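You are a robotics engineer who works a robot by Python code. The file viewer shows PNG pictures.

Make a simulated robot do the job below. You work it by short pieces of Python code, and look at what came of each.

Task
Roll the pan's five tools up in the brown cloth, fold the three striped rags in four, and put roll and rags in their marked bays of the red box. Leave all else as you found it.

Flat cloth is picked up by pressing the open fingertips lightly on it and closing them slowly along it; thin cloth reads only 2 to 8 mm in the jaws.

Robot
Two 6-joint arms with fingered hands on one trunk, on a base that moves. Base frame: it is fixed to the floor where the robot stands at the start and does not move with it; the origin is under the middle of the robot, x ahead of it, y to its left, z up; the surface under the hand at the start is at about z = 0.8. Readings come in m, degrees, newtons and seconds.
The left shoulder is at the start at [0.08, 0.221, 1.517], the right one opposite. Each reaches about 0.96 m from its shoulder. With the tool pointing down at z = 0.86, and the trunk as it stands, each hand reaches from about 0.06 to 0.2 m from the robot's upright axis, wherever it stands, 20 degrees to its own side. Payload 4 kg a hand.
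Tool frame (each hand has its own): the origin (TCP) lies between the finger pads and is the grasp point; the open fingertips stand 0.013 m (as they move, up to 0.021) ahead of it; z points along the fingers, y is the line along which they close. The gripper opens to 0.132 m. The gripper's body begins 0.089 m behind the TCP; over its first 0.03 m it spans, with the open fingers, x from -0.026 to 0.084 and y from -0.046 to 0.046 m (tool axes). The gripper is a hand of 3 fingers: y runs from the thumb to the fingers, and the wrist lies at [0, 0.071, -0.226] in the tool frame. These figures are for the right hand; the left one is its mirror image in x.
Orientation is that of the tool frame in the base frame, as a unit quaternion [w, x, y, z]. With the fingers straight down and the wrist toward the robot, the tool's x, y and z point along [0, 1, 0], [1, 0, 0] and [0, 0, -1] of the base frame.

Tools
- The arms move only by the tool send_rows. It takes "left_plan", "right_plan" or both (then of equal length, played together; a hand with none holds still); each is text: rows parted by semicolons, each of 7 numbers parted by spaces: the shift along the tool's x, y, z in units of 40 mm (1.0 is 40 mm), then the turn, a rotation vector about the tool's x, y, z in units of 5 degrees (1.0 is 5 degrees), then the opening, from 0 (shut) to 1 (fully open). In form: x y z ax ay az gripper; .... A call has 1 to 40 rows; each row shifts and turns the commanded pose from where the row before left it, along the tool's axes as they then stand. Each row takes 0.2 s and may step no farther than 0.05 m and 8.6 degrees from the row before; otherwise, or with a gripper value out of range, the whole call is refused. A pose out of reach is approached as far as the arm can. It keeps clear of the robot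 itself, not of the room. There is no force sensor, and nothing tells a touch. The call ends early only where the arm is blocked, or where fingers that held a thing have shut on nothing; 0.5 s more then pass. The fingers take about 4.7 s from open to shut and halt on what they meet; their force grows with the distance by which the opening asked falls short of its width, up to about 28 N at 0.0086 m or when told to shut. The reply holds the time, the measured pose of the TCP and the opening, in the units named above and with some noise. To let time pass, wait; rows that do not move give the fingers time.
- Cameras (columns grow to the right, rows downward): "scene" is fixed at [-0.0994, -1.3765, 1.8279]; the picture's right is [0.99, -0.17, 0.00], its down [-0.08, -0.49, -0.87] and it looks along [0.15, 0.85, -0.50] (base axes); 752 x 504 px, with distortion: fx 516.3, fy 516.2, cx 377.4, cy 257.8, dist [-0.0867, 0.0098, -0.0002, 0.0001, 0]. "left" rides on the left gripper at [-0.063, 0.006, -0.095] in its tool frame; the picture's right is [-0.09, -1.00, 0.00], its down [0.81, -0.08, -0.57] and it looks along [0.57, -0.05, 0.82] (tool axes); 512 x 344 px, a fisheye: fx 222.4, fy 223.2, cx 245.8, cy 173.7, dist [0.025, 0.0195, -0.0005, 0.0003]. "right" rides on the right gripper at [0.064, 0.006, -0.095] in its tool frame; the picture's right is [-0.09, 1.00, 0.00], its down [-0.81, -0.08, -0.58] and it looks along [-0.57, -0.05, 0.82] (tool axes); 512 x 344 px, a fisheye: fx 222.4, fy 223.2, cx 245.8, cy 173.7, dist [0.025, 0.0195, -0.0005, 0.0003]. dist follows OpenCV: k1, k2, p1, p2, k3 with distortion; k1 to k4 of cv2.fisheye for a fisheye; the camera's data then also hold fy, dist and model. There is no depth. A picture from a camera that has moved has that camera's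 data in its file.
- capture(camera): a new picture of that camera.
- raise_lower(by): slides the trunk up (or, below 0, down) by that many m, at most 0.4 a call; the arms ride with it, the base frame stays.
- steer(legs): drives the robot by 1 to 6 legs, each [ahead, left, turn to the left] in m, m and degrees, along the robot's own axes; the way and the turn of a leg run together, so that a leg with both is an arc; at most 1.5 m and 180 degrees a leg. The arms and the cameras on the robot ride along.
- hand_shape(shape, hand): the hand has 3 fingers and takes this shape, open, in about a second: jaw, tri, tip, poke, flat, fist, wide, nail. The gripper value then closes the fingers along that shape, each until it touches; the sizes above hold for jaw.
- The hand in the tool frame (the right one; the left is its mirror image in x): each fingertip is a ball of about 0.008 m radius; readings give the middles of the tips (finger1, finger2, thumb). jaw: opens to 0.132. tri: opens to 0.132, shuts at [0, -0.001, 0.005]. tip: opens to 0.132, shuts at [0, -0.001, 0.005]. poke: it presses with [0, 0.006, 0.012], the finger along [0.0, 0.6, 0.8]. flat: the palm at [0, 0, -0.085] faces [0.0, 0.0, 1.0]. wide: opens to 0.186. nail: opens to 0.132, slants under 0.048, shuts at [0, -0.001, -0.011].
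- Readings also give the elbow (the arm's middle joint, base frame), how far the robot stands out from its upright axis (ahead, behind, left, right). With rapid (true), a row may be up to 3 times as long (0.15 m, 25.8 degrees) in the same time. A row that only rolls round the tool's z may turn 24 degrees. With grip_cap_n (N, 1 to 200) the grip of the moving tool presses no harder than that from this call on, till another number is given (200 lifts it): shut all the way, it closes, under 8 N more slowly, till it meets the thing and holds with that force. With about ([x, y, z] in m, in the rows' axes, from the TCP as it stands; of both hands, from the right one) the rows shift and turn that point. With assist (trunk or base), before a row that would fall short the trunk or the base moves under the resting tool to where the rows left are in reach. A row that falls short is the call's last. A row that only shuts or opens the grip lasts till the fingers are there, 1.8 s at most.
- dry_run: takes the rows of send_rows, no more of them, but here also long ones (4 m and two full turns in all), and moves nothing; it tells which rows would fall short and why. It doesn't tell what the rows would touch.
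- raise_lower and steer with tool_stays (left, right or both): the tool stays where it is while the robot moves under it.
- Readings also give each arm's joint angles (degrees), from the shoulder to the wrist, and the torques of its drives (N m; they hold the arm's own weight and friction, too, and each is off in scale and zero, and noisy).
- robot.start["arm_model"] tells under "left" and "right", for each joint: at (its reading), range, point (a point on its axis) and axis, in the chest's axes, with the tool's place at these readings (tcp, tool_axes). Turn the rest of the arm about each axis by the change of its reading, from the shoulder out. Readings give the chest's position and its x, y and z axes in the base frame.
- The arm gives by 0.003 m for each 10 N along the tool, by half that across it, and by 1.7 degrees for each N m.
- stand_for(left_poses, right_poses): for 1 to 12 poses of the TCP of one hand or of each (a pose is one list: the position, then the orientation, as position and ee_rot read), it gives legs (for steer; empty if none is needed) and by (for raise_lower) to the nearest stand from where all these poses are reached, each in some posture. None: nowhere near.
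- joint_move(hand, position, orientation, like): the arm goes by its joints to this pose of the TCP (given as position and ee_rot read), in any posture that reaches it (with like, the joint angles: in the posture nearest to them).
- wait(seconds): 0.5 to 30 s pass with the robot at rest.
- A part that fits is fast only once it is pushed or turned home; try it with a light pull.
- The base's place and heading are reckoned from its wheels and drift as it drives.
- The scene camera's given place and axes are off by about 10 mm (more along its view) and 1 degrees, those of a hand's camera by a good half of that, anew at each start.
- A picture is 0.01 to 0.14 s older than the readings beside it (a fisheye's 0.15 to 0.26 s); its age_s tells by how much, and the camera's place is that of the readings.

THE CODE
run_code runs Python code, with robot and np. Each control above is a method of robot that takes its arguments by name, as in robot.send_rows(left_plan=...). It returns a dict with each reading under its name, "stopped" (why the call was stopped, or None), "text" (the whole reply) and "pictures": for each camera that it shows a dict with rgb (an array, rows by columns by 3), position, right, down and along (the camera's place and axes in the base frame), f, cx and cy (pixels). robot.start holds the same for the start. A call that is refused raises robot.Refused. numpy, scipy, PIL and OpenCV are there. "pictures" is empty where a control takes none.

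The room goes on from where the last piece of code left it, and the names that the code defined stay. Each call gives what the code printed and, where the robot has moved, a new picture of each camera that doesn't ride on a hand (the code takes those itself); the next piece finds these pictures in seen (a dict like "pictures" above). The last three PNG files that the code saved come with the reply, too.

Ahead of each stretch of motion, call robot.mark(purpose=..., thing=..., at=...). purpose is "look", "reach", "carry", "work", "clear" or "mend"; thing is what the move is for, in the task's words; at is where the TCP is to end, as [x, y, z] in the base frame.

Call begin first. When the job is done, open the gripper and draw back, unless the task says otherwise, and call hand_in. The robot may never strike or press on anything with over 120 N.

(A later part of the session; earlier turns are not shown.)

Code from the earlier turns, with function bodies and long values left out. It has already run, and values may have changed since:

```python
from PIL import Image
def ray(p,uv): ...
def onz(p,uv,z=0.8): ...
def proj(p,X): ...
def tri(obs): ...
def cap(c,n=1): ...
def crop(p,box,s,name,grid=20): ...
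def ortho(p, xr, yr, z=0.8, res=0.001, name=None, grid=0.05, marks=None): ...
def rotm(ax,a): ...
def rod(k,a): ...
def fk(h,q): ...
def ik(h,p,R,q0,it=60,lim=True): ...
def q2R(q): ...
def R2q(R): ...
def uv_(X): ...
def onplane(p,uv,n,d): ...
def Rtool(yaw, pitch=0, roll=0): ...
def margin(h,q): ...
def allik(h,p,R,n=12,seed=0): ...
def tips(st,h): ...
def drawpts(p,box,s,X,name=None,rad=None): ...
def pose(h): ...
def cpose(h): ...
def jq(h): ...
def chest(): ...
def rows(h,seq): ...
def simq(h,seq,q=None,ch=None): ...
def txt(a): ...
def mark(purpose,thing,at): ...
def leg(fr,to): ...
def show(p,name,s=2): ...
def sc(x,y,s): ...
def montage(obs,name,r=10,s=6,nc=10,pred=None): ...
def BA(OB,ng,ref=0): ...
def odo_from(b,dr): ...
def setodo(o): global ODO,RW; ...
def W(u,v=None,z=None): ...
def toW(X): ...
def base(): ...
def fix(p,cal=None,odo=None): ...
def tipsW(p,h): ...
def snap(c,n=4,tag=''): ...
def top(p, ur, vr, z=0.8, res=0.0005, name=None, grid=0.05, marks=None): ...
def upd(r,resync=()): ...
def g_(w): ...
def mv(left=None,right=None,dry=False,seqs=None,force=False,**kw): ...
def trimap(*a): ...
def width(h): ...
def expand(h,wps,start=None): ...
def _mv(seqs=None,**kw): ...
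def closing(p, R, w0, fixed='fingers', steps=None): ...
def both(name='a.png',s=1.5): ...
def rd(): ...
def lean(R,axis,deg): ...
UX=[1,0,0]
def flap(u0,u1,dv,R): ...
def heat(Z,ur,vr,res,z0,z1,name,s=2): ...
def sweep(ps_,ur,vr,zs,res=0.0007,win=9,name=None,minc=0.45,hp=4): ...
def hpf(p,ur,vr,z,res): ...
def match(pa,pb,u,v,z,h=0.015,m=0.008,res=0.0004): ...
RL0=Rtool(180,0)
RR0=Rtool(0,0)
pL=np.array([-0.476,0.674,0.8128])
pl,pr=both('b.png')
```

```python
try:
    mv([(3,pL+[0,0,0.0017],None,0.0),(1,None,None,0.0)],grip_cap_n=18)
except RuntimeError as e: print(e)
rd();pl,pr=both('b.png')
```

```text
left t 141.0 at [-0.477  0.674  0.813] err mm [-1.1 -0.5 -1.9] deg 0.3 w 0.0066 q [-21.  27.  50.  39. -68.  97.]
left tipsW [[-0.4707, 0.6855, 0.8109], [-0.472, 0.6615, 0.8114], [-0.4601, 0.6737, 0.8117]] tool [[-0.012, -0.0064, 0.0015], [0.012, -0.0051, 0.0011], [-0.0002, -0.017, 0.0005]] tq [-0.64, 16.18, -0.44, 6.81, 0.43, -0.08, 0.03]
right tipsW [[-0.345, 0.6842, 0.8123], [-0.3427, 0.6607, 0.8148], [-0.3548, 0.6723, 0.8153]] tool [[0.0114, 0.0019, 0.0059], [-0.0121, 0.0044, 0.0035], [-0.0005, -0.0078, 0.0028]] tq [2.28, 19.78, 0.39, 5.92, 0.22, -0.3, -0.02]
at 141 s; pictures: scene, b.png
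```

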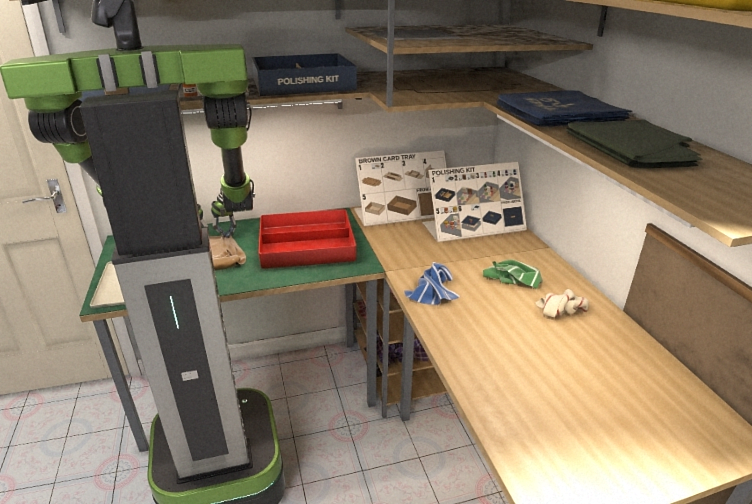

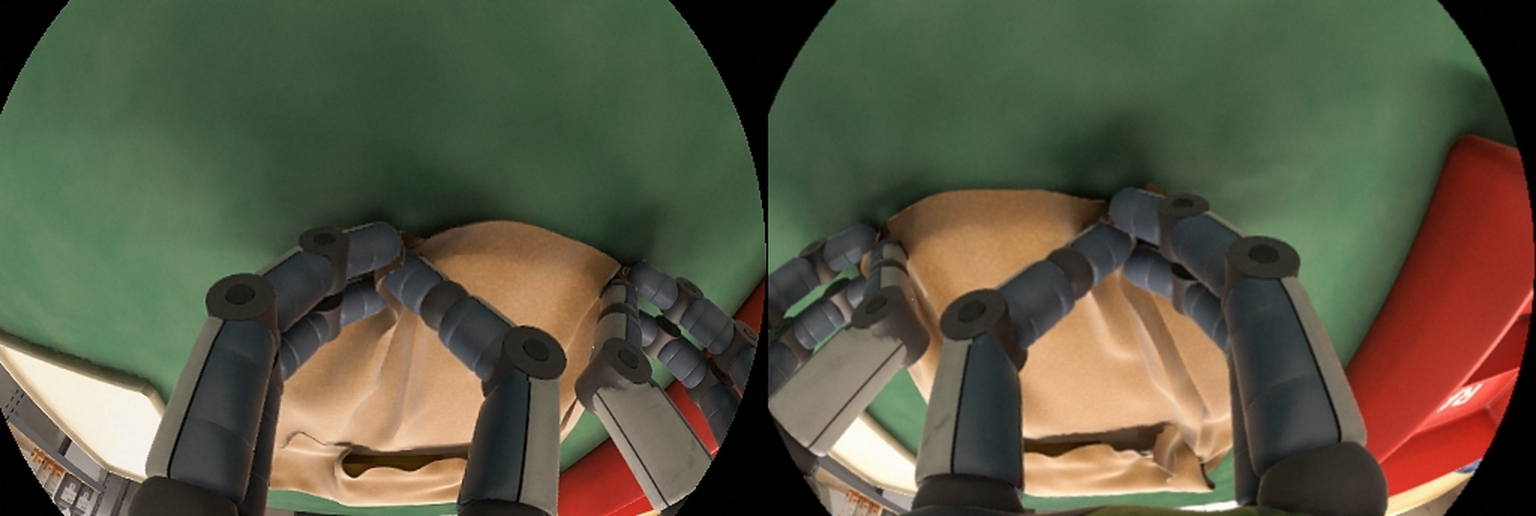

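```python
def over(u,R,dv=0):
    return [(3,[u,0.665+dv,0.85],lean(R,UX,0),None),(5,[u,0.59+dv,0.925],lean(R,UX,8),None),(4,[u,0.49+dv,0.955],lean(R,UX,15),None),(5,[u,0.39+dv,0.905],lean(R,UX,22),None),(4,[u,0.35+dv,0.835],lean(R,UX,24),None)]
wl=over(-0.482,RL0);wr=over(-0.348,RR0)
mv(wl,wr,dry=True)
mark('work','brown cloth',[-0.482,0.35,0.835])
mv(wl,wr)
rd();pl,pr=both('b.png');ps=snap('scene',8);crop(ps,(195,215,275,295),10,'a.png',10)
```

```text
left n 21 step 0.028 rot 1.8 ikerr 0.0000@19 margin [ 44.  37.  23. 124.  33.  31.] dq 8 qend [-63. -29. 112.   3. -37. 141.]
right n 21 step 0.028 rot 1.8 ikerr 0.0001@0 margin [106.  20.  15. 116.  19.  77.] dq 7 qend [ -1. -46. 119.  48. -58.  63.]
left t 146.7 at [-0.482  0.35   0.832] err mm [-0.  -0.  -2.7] deg 0.1 w 0.0066 q [-63. -29. 111.   3. -37. 141.]
right t 146.7 at [-0.348  0.351  0.834] err mm [ 0.3  1.1 -0.9] deg 0.3 w 0.0 q [  0. -45. 118.  48. -59.  62.]
left tipsW [[-0.4756, 0.3615, 0.8358], [-0.4769, 0.3394, 0.8264], [-0.465, 0.3503, 0.8319]] tool [[-0.012, -0.0064, 0.0015], [0.012, -0.0051, 0.0011], [-0.0002, -0.017, 0.0005]] tq [-0.11, -0.37, -0.72, 7.84, -0.15, 0.64, -0.03]
right tipsW [[-0.3459, 0.3639, 0.8333], [-0.3433, 0.3415, 0.826], [-0.3555, 0.3517, 0.8313]] tool [[0.0114, 0.0019, 0.0059], [-0.0121, 0.0044, 0.0035], [-0.0005, -0.0078, 0.0028]] tq [3.78, -7.41, 0.52, 6.05, 0.14, -0.2, -0.09]
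at 147 s; pictures: scene, b.png, a.png
```

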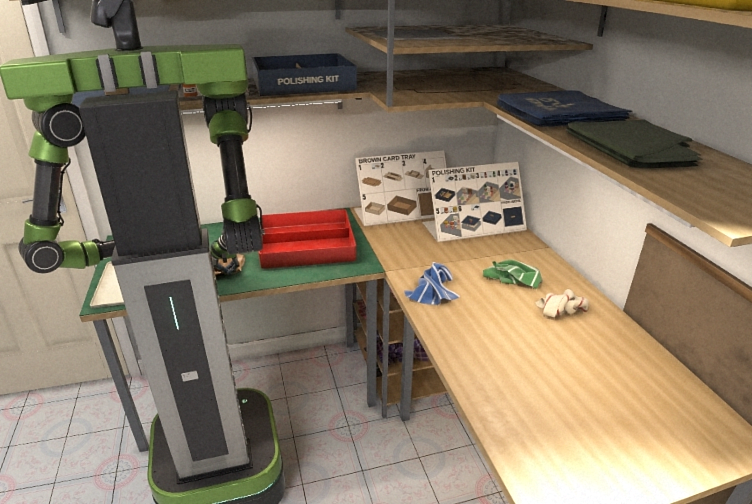

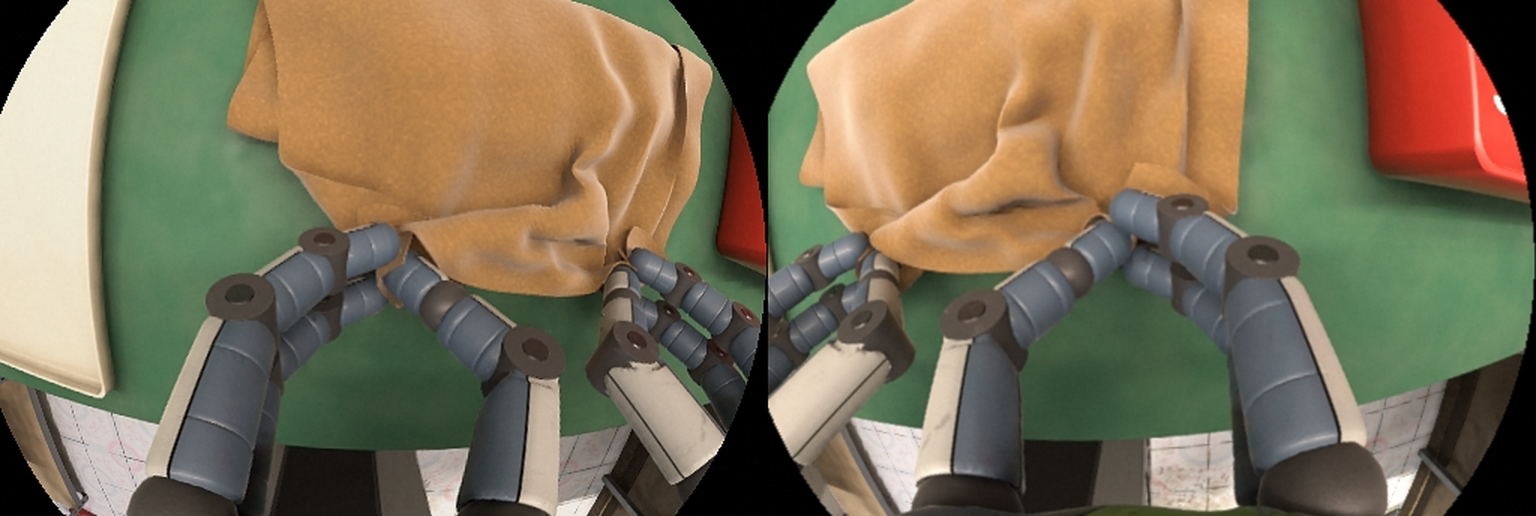

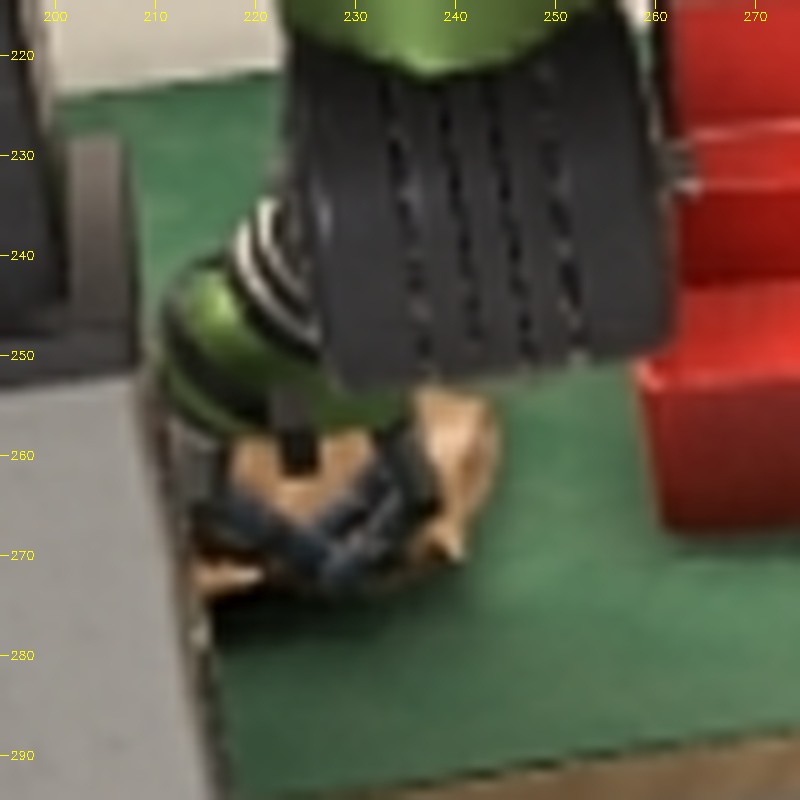

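```python
mark('clear','brown cloth',[-0.62,0.40,0.92])
wl=[(2,[-0.484,0.345,0.826],None,None),(3,[-0.497,0.343,0.826],None,g_(0.045)),(4,[-0.52,0.34,0.875],lean(RL0,UX,15),None),(9,[-0.63,0.43,0.93],lean(RL0,UX,5),None)]
wr=[(2,[-0.346,0.345,0.826],None,None),(3,[-0.333,0.343,0.826],None,g_(0.045)),(4,[-0.325,0.345,0.875],lean(RR0,UX,22),g_(0.12)),(12,[-0.405,0.44,0.89],Rtool(90,30),None)]
mv(wl,wr,dry=True)
```

```text
DRY: ["right hand would fall short: row 5, 6, 7, 8, 9 (row 5: the arm would meet the robot's body; short by 0.004 m and 0.0 degrees; another posture of the arm reaches the last pose; with assist the robot looks for a place from which the rows are in reach)"]
left n 21 step 0.022 rot 2.3 ikerr 0.0001@3 margin [ 43.  33.  19. 124.  20.  31.] dq 7 qend [ -5. -20. 125.  40. -95.  99.]
right n 21 step 0.017 rot 7.5 ikerr 0.0001@0 margin [ 77.  19.  19. 115.   7. 111.] dq 6 qend [ -30.  -21.  120.    6. -108.   33.]
at 147 s; pictures: scene
```

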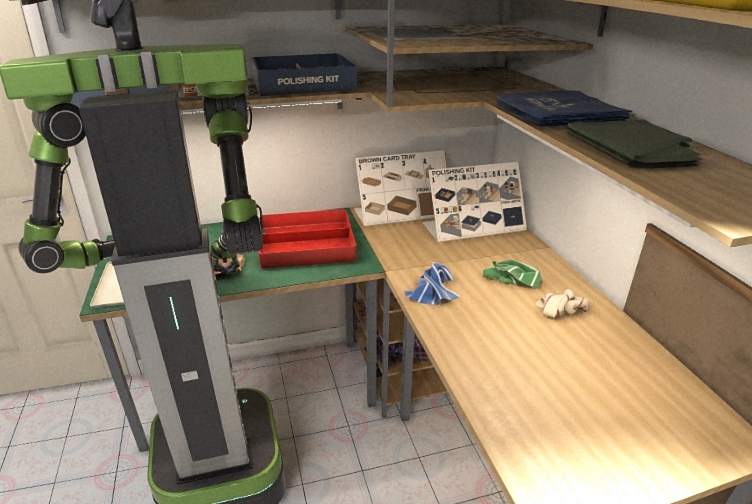

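```python
mv([(2,[-0.484,0.346,0.826],None,None),(3,[-0.499,0.345,0.826],None,g_(0.045))],[(2,[-0.348,0.346,0.826],lean(RR0,UX,21),None),(3,[-0.343,0.345,0.826],None,g_(0.04))])
r=robot.raise_lower(by=0.11);upd(r,('left','right'));print(pose('left')[0],pose('right')[0])
pl,pr=both('b.png')
mark('reach','roll',[-0.41,0.445,0.815])
mv([(10,[-0.63,0.45,0.93],lean(RL0,UX,5),None)],[(14,[-0.405,0.44,0.895],Rtool(90,14),g_(0.12))])
pl2,pr2=both('a.png')
a=top(pl,(-0.6,-0.22),(0.28,0.56),0.82,0.0006,None,0.02);b=top(pr,(-0.6,-0.22),(0.28,0.56),0.82,0.0006,None,0.02);Image.fromarray(np.hstack([a,b])).save('c.png')
```

```text
left t 148.2 at [-0.499  0.344  0.824] err mm [-0.4 -0.6 -2.5] deg 0.1 w 0.0445 q [-62. -31. 111.   5. -35. 138.]
right t 148.2 at [-0.343  0.345  0.825] err mm [ 0.2  0.1 -0.9] deg 0.4 w 0.0398 q [  4. -44. 117.  47. -63.  62.]
[-0.5    0.345  0.933] [-0.343  0.346  0.934]
left t 154.3 at [-0.63   0.449  0.931] err mm [ 0.1 -0.9  1.4] deg 0.3 w 0.0445 q [ -6. -18. 106.  40. -82.  88.]
right t 154.3 at [-0.404  0.44   0.897] err mm [0.8 0.5 1.7] deg 0.5 w 0.119 q [ -23.  -11.   96.   12. -108.   27.]
at 154 s; pictures: scene, b.png, a.png, c.png
```

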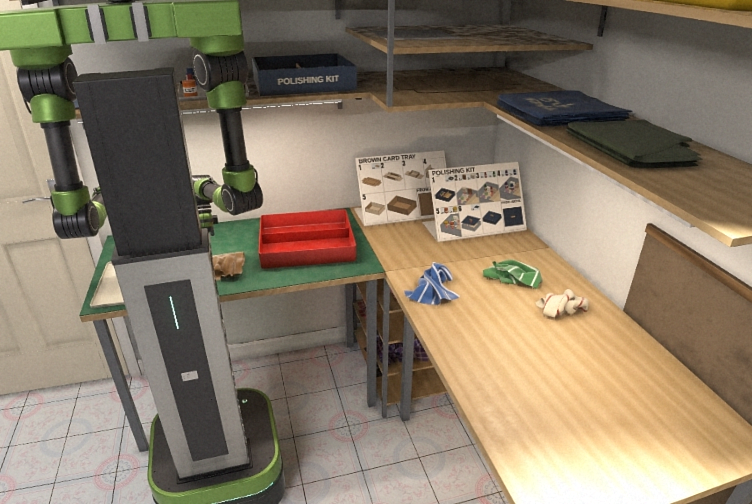

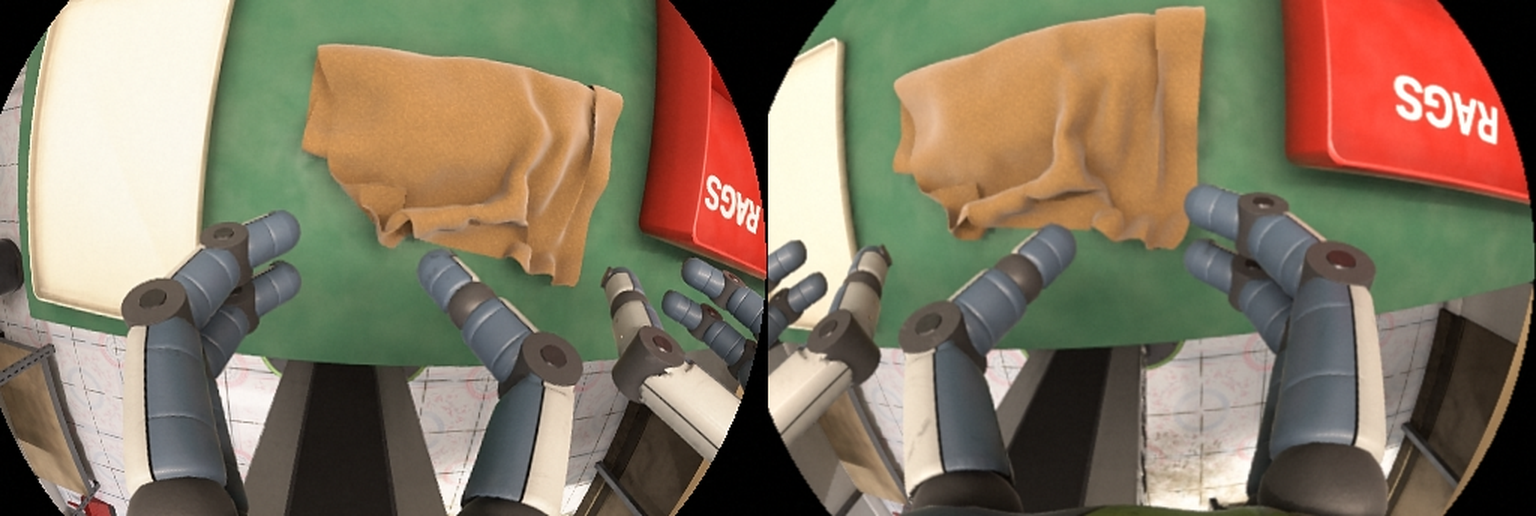

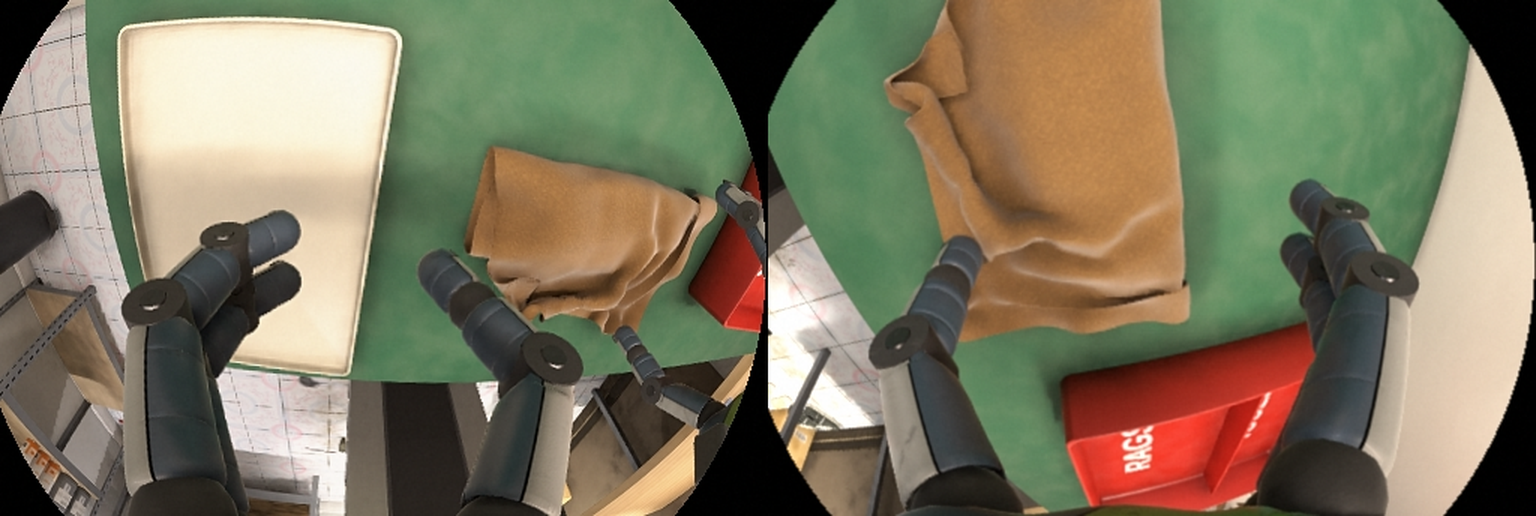

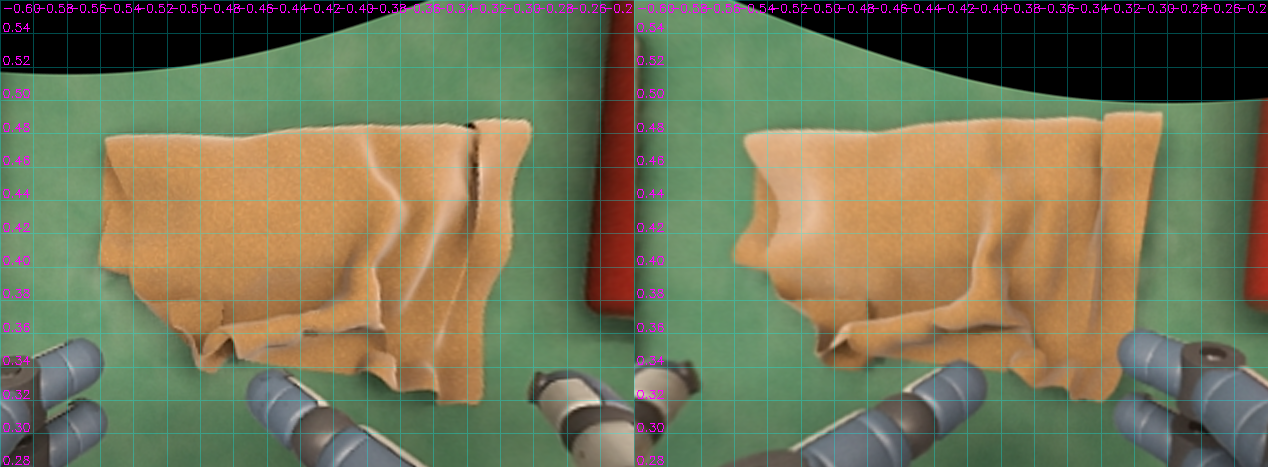

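```python
def align(pa,pb,pts,z,axis=1):
    ms=[match(pa,pb,u,v,z,0.012,0.012) for u,v in pts];print(np.array(ms)*[1,1000,1000])
for z in(0.825,0.835):align(pl,pr,[(-0.46,0.44),(-0.44,0.42),(-0.42,0.45),(-0.45,0.46)],z)
def shifted(p,d): q=dict(p);q['position']=p['position']+np.array(d);return q
Z,cm=sweep([shifted(pl,[0,0.001,0]),shifted(pr,[0,-0.001,0])],(-0.56,-0.26),(0.30,0.52),np.arange(0.795,0.86,0.0007),0.0005,14,'a.png',0.4)
```

```text
[[ 0.693 -7.2    2.8  ]
 [ 0.543 -4.     2.4  ]
 [ 0.608 -4.8    3.2  ]
 [ 0.272 -4.     3.2  ]]
[[ 0.616  0.8    2.4  ]
 [ 0.5    3.6    2.4  ]
 [ 0.472  2.8    2.8  ]
 [ 0.693 12.     3.2  ]]
at 154 s; pictures: a.png
```

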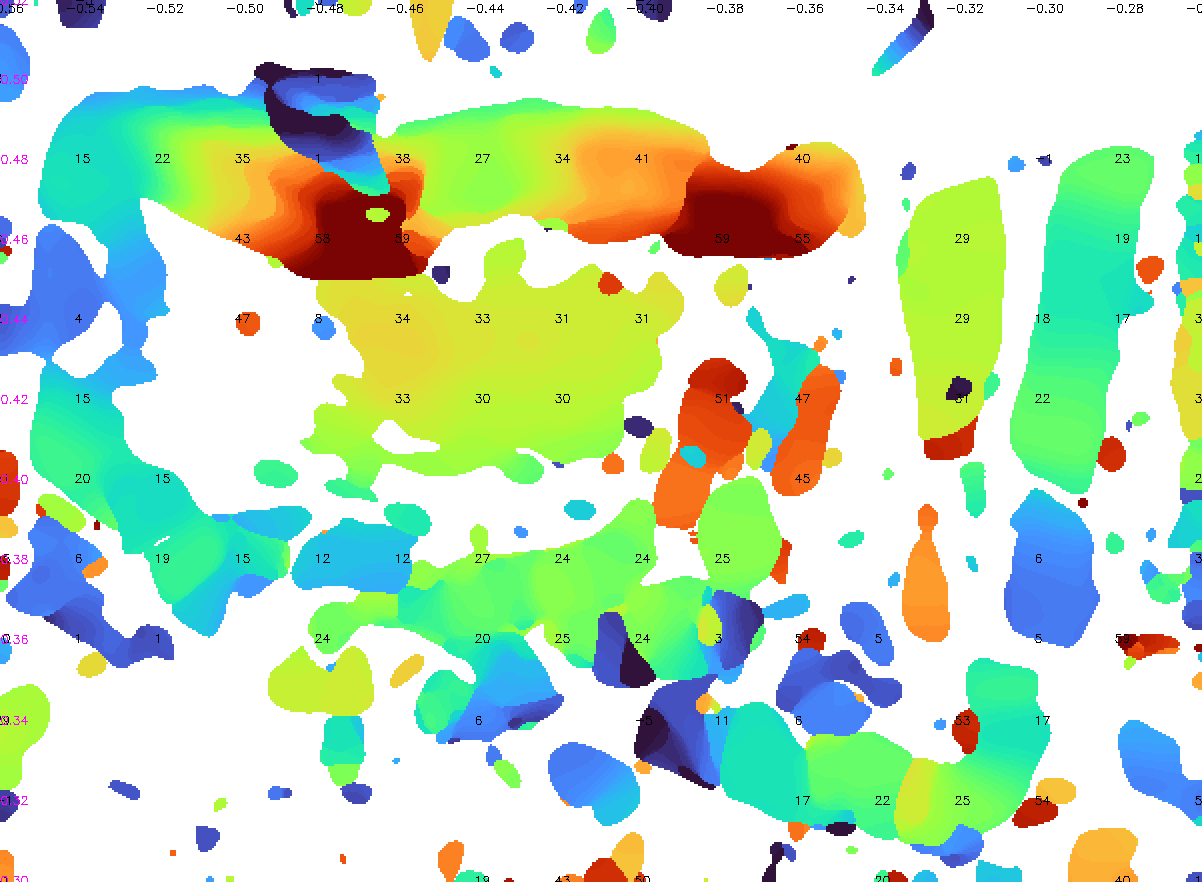

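```python
def bytip(tip,R,off): return np.array(tip)-R@np.array(off)
TH_=[0,-0.075,0.004];u=-0.41
wr=[(4,bytip([u,0.392,0.846],Rtool(90,10),TH_),Rtool(90,10),1.0),(2,bytip([u,0.377,0.828],Rtool(90,10),TH_),Rtool(90,10),None),(3,bytip([u,0.345,0.818],Rtool(90,9),TH_),Rtool(90,9),None),(3,bytip([u,0.352,0.8145],Rtool(90,1),TH_),Rtool(90,1),None)]
mv(None,wr,dry=True);print(wr[-1][1])
mark('reach','roll',wr[-1][1])
mv(None,wr);rd();pl,pr=both()
```

```text
right n 12 step 0.014 rot 2.7 ikerr 0.0001@8 margin [ 82.  57.  54. 149.   7. 146.] dq 4 qend [ -22.   -1.   70.   15. -105.   23.]
[-0.41   0.427  0.82 ]
right t 157.4 at [-0.41   0.427  0.822] err mm [ 0.5 -0.3  1.7] deg 0.5 w 0.1314 q [ -22.   -1.   71.   15. -106.   23.]
left tipsW [[-0.6608, 0.4613, 0.9271], [-0.66, 0.4368, 0.9255], [-0.5984, 0.4502, 0.9278]] tool [[-0.0119, 0.0307, 0.0055], [0.0127, 0.0299, 0.0049], [-0.0008, -0.0317, 0.0036]] tq [0.06, 2.43, -0.52, 7.55, 0.52, 0.08, -0.07]
right tipsW [[-0.421, 0.5002, 0.8181], [-0.3974, 0.5007, 0.8175], [-0.4095, 0.352, 0.817]] tool [[0.012, 0.0734, 0.0044], [-0.0116, 0.0741, 0.0051], [-0.0005, -0.0747, 0.0035]] tq [3.31, 10.83, 0.48, 5.38, -0.26, -0.67, -0.17]
at 157 s; pictures: scene, a.png
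```

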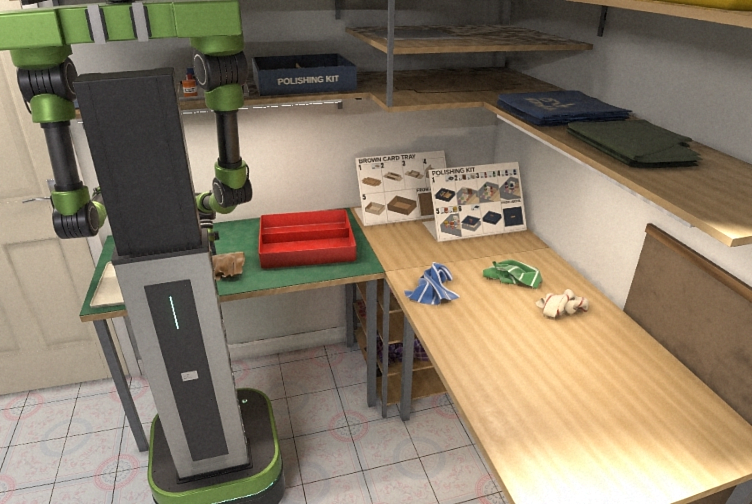

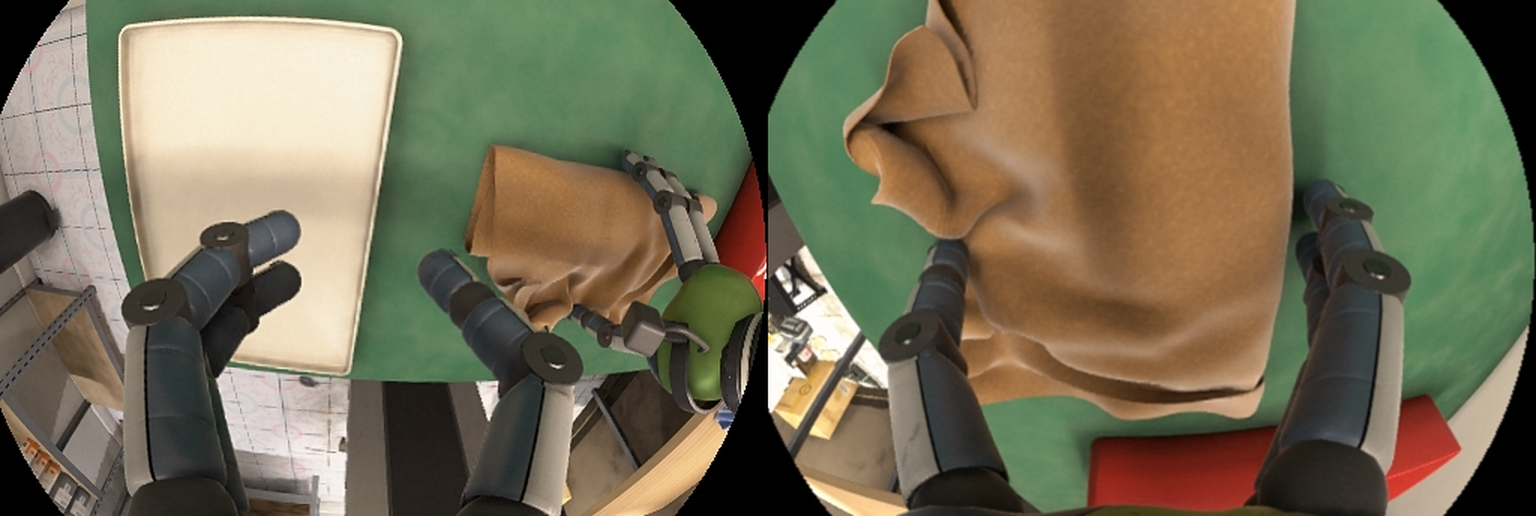

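```python
try:
    mv(None,[(4,[-0.41,0.431,0.8195],Rtool(90,0.5),g_(0.06)),(6,[-0.41,0.436,0.8155],None,None),(1,None,None,None)],grip_cap_n=8)
except RuntimeError as e: print(e)
rd();pl,pr=both()
```

```text
right t 160.3 at [-0.41   0.437  0.818] err mm [0.1 0.9 2.5] deg 0.3 w 0.0757 q [ -21.    1.   68.   15. -106.   22.]
left tipsW [[-0.6609, 0.4615, 0.9271], [-0.6601, 0.437, 0.9255], [-0.5985, 0.4504, 0.9278]] tool [[-0.0119, 0.0307, 0.0055], [0.0127, 0.0299, 0.0049], [-0.0008, -0.0317, 0.0036]] tq [0.5, 2.82, -0.37, 7.45, 0.47, 0.07, -0.05]
right tipsW [[-0.4215, 0.4849, 0.8138], [-0.3984, 0.4856, 0.8134], [-0.4107, 0.3914, 0.814]] tool [[0.0118, 0.0479, 0.0046], [-0.0113, 0.0487, 0.005], [0.0006, -0.0455, 0.0036]] tq [2.47, 7.4, 0.63, 4.5, -0.29, -0.88, 0.04]
at 160 s; pictures: scene, a.png
```

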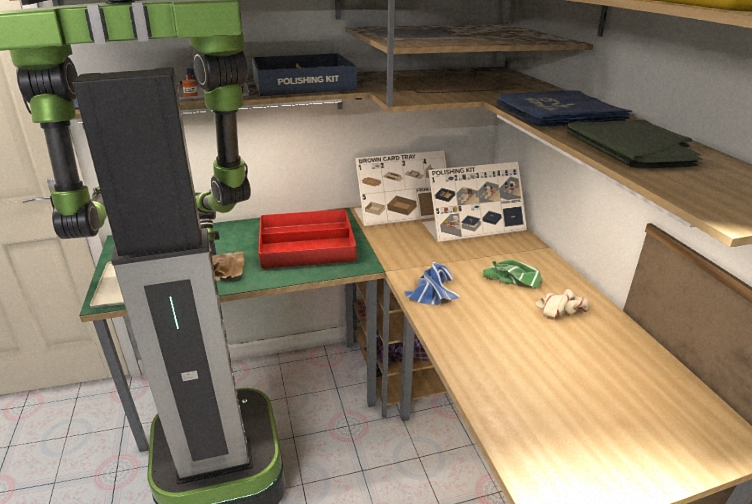

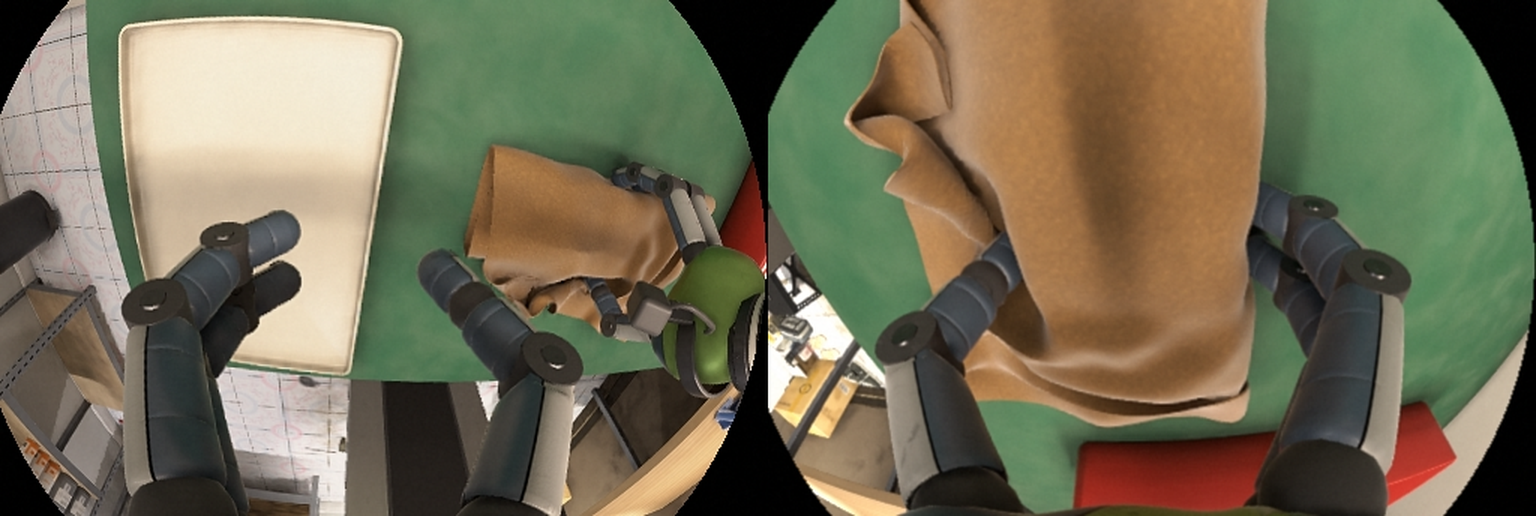

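```python
mark('work','roll',[-0.41,0.5,0.915])
try:
    mv(None,[(3,[-0.41,0.44,0.838],Rtool(90,2),None),(7,[-0.41,0.50,0.915],Rtool(90,15),None)])
except RuntimeError as e: print(e)
rd();pl,pr=both();ps=snap('scene',8);crop(ps,(195,205,275,285),10,'b.png',10)
```

```text
STOPPED stopped in row 7 (right hand): the held thing left the tool; the commanded pose is now the measured one
right t 162.0 at [-0.409  0.464  0.875] err mm [0. 0. 0.] deg 0.0 w 0.0597 q [ -21.   -3.   84.   13. -111.   24.]
stopped
left tipsW [[-0.6608, 0.4616, 0.9271], [-0.66, 0.4371, 0.9255], [-0.5984, 0.4505, 0.9278]] tool [[-0.0119, 0.0307, 0.0055], [0.0127, 0.0299, 0.0049], [-0.0008, -0.0317, 0.0036]] tq [0.24, 2.72, -0.49, 7.52, 0.49, 0.04, -0.03]
right tipsW [[-0.4204, 0.5027, 0.8748], [-0.3978, 0.5027, 0.8746], [-0.41, 0.4257, 0.8654]] tool [[0.0111, 0.0384, 0.0049], [-0.0115, 0.0385, 0.0051], [0.0004, -0.0391, 0.0045]] tq [1.89, 10.47, 0.64, 5.75, -0.3, -0.73, -0.02]
at 162 s; pictures: scene, a.png, b.png
```

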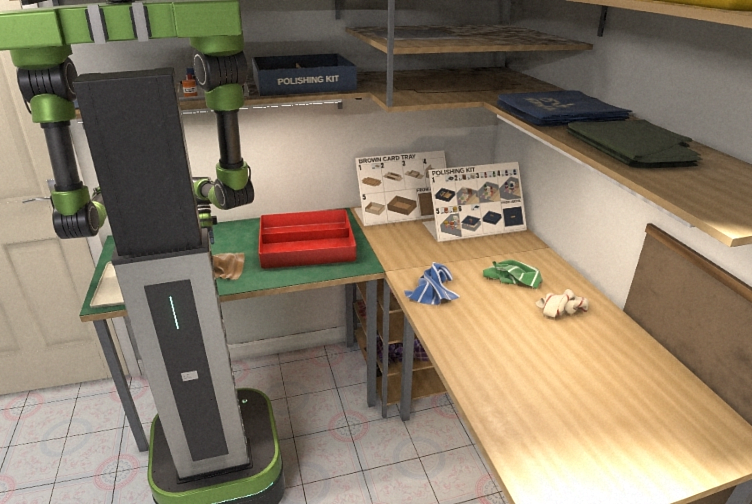

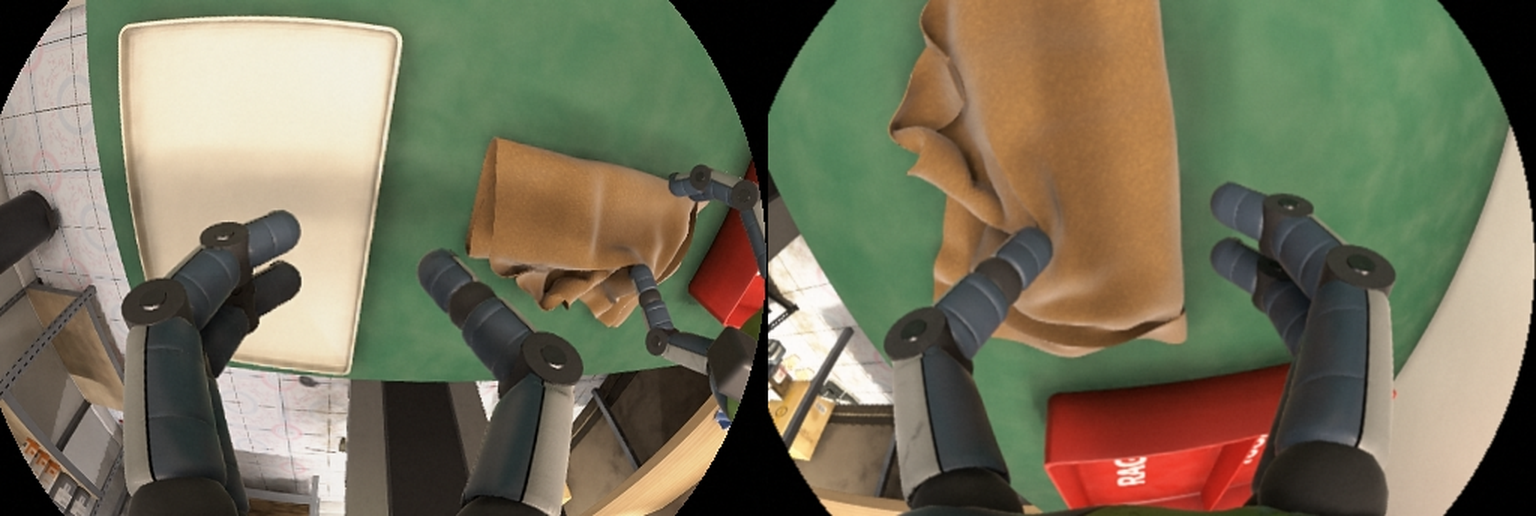

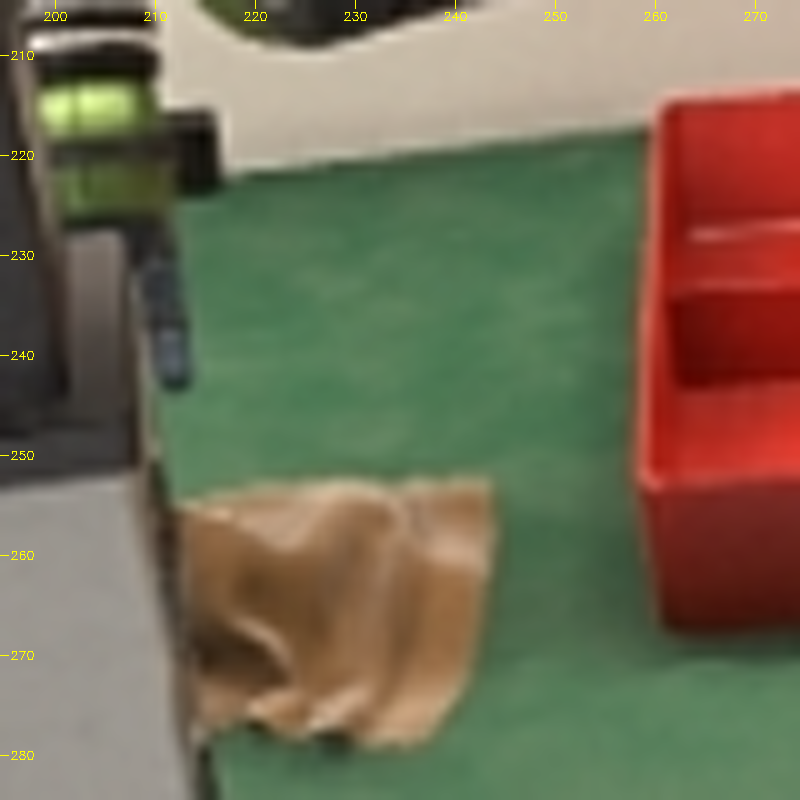

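```python
pl=snap('left',8);pr=snap('right',8)
top(pr,(-0.56,-0.26),(0.30,0.52),0.815,0.0003,'a.png',0.02);top(pl,(-0.58,-0.26),(0.30,0.52),0.815,0.0003,'b.png',0.02);crop(pl,(290,70,490,230),6,'c.png')
```

```text
at 162 s; pictures: a.png, b.png, c.png
```

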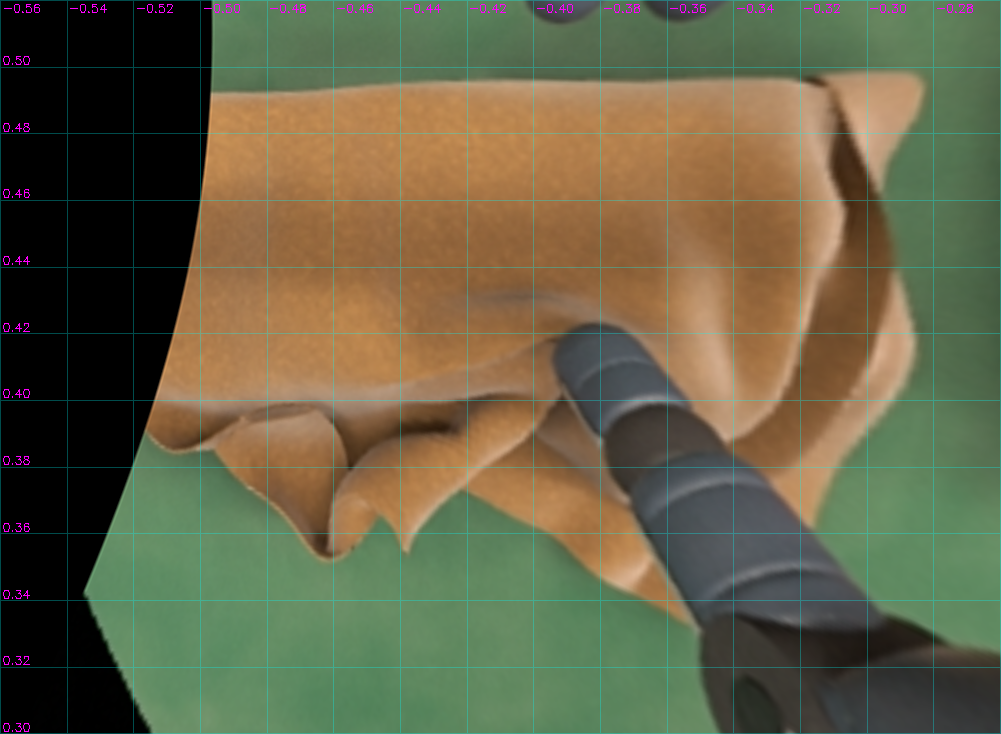

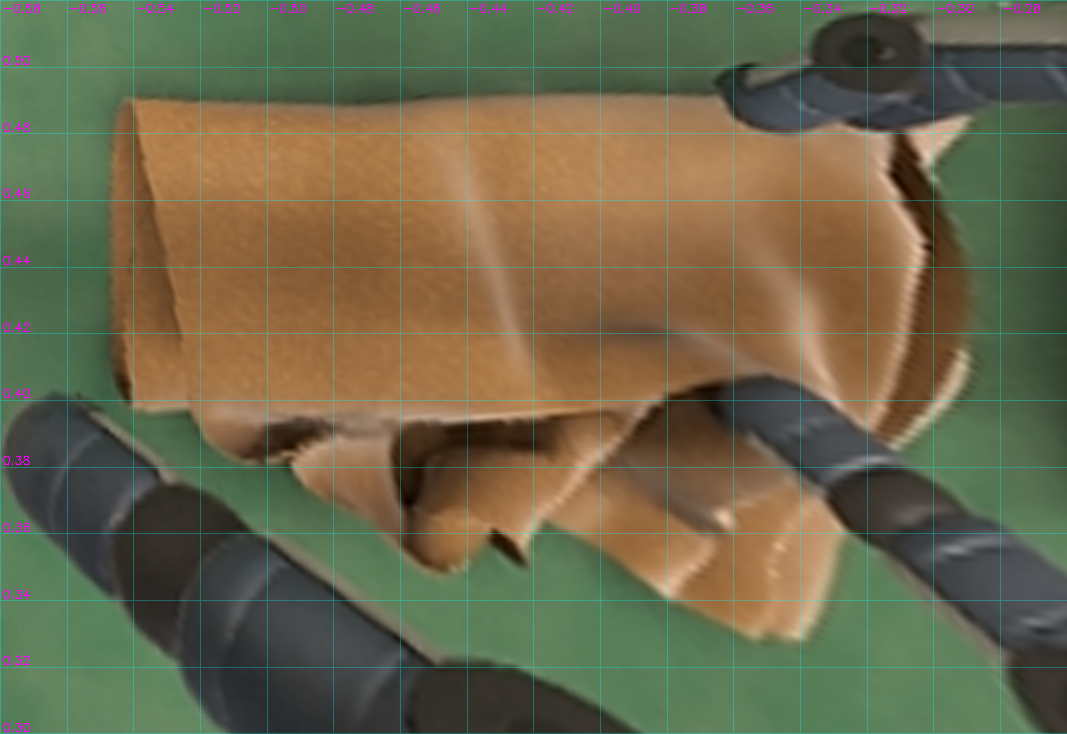

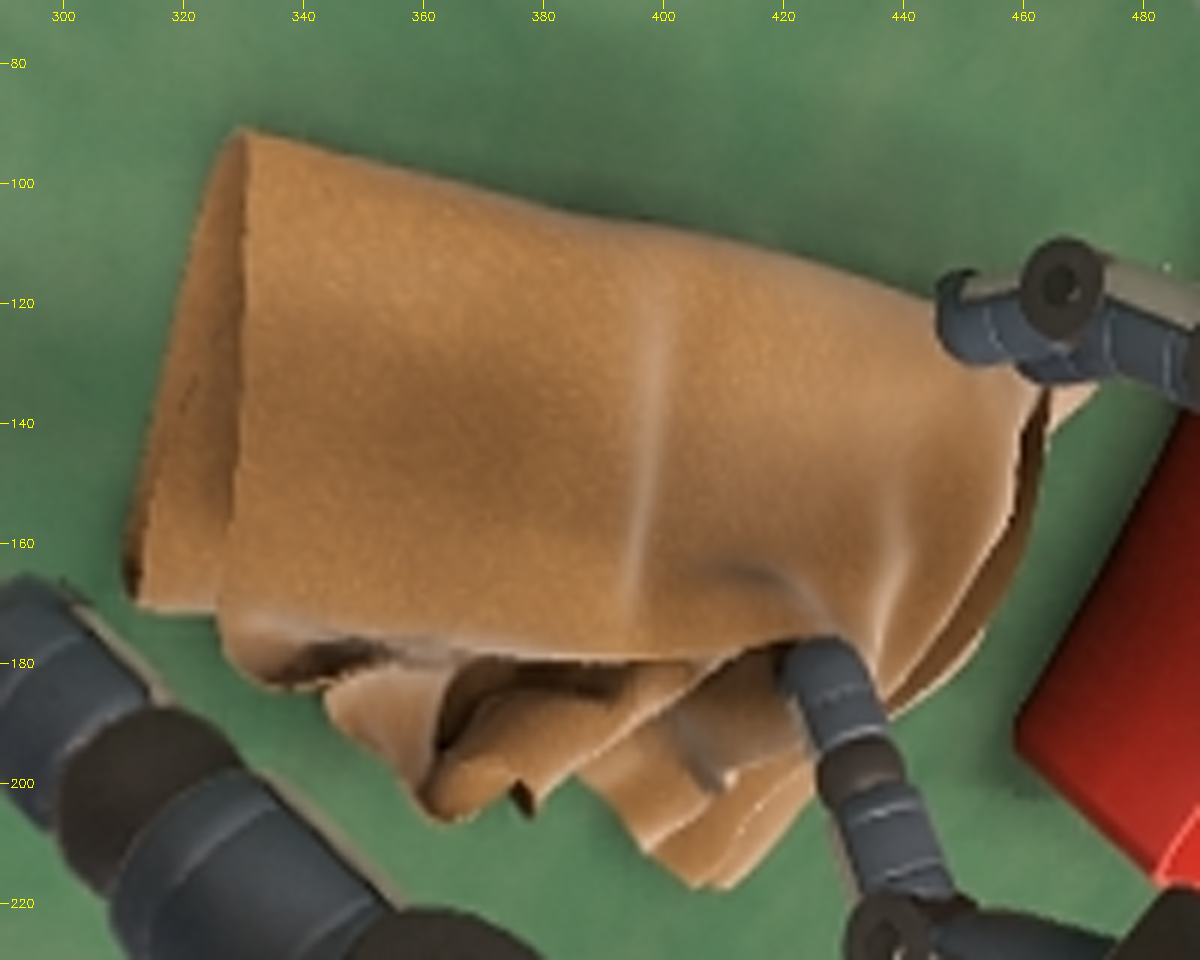

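```python
print(trimap((pr,[-0.405,0.431,0.815]),(pl,[-0.385,0.421,0.815])))
print(trimap((pr,[-0.438,0.354,0.815]),(pl,[-0.422,0.350,0.815])))
Z,cm=sweep([shifted(pl,[0,0.001,0]),shifted(pr,[0,-0.001,0])],(-0.56,-0.26),(0.30,0.52),np.arange(0.795,0.88,0.001),0.0005,14,'a.png',0.4)
```

```text
(array([-0.418,  0.435,  0.845]), [array([-2.3, -0.3]), array([ 0.7, -1. ])])
(array([-0.442,  0.367,  0.836]), [array([-1.3,  0.4]), array([ 0.1, -0.7])])
at 162 s; pictures: a.png
```

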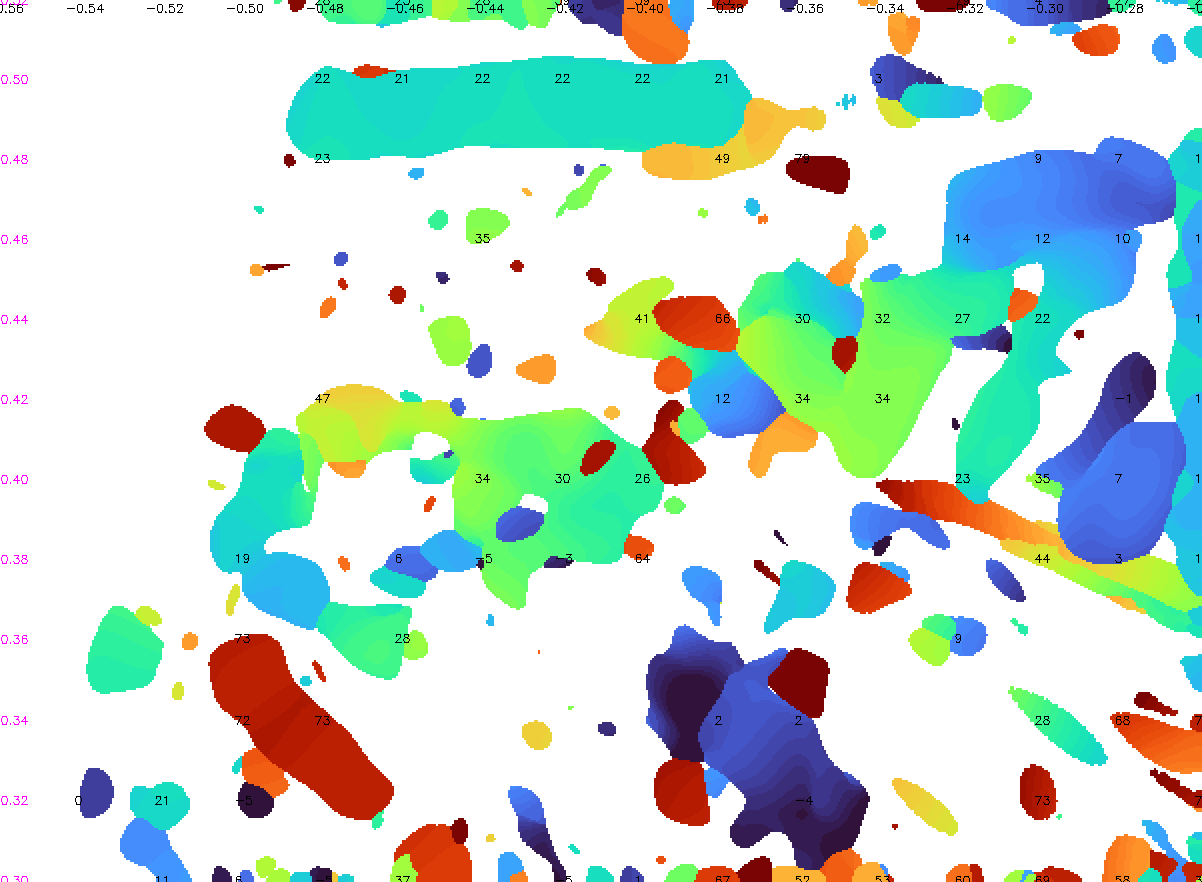

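```python
mark('mend','brown cloth',[-0.435,0.29,0.8175])
u=-0.437
wl=[(9,[u,0.415,0.875],Rtool(180,1),g_(0.054)),(2,[u,0.403,0.852],None,None),(2,[u,0.387,0.837],None,None),(2,[u,0.375,0.822],None,None),(2,[u,0.35,0.8172],None,None),(5,[u,0.288,0.8172],None,None),(4,[u-0.03,0.28,0.87],None,None),(7,[-0.60,0.40,0.91],None,None)]
wr=[(6,[-0.265,0.47,0.91],Rtool(90,15),g_(0.11))]
mv(wl,wr,dry=True)
mv(wl,wr)
pl,pr=both();top(pl,(-0.58,-0.26),(0.28,0.52),0.805,0.0003,'b.png',0.02)
```

```text
left n 33 step 0.034 rot 0.6 ikerr 0.0000@29 margin [ 44.  40.  42. 124.  35.  38.] dq 9 qend [-14. -21. 104.  39. -77.  95.]
right n 33 step 0.031 rot 1.3 ikerr 0.0000@2 margin [ 89.  54.  48. 153.   2. 150.] dq 6 qend [   4.  -12.   99.   -1. -112.   -2.]
left t 169.3 at [-0.6    0.399  0.911] err mm [ 0.1 -0.9  1.4] deg 0.3 w 0.0538 q [-14. -21. 105.  39. -77.  96.]
right t 169.3 at [-0.265  0.47   0.91 ] err mm [ 0.2 -0.3  0.2] deg 0.2 w 0.1096 q [   4.  -12.   99.   -1. -112.   -2.]
at 169 s; pictures: scene, a.png, b.png
```

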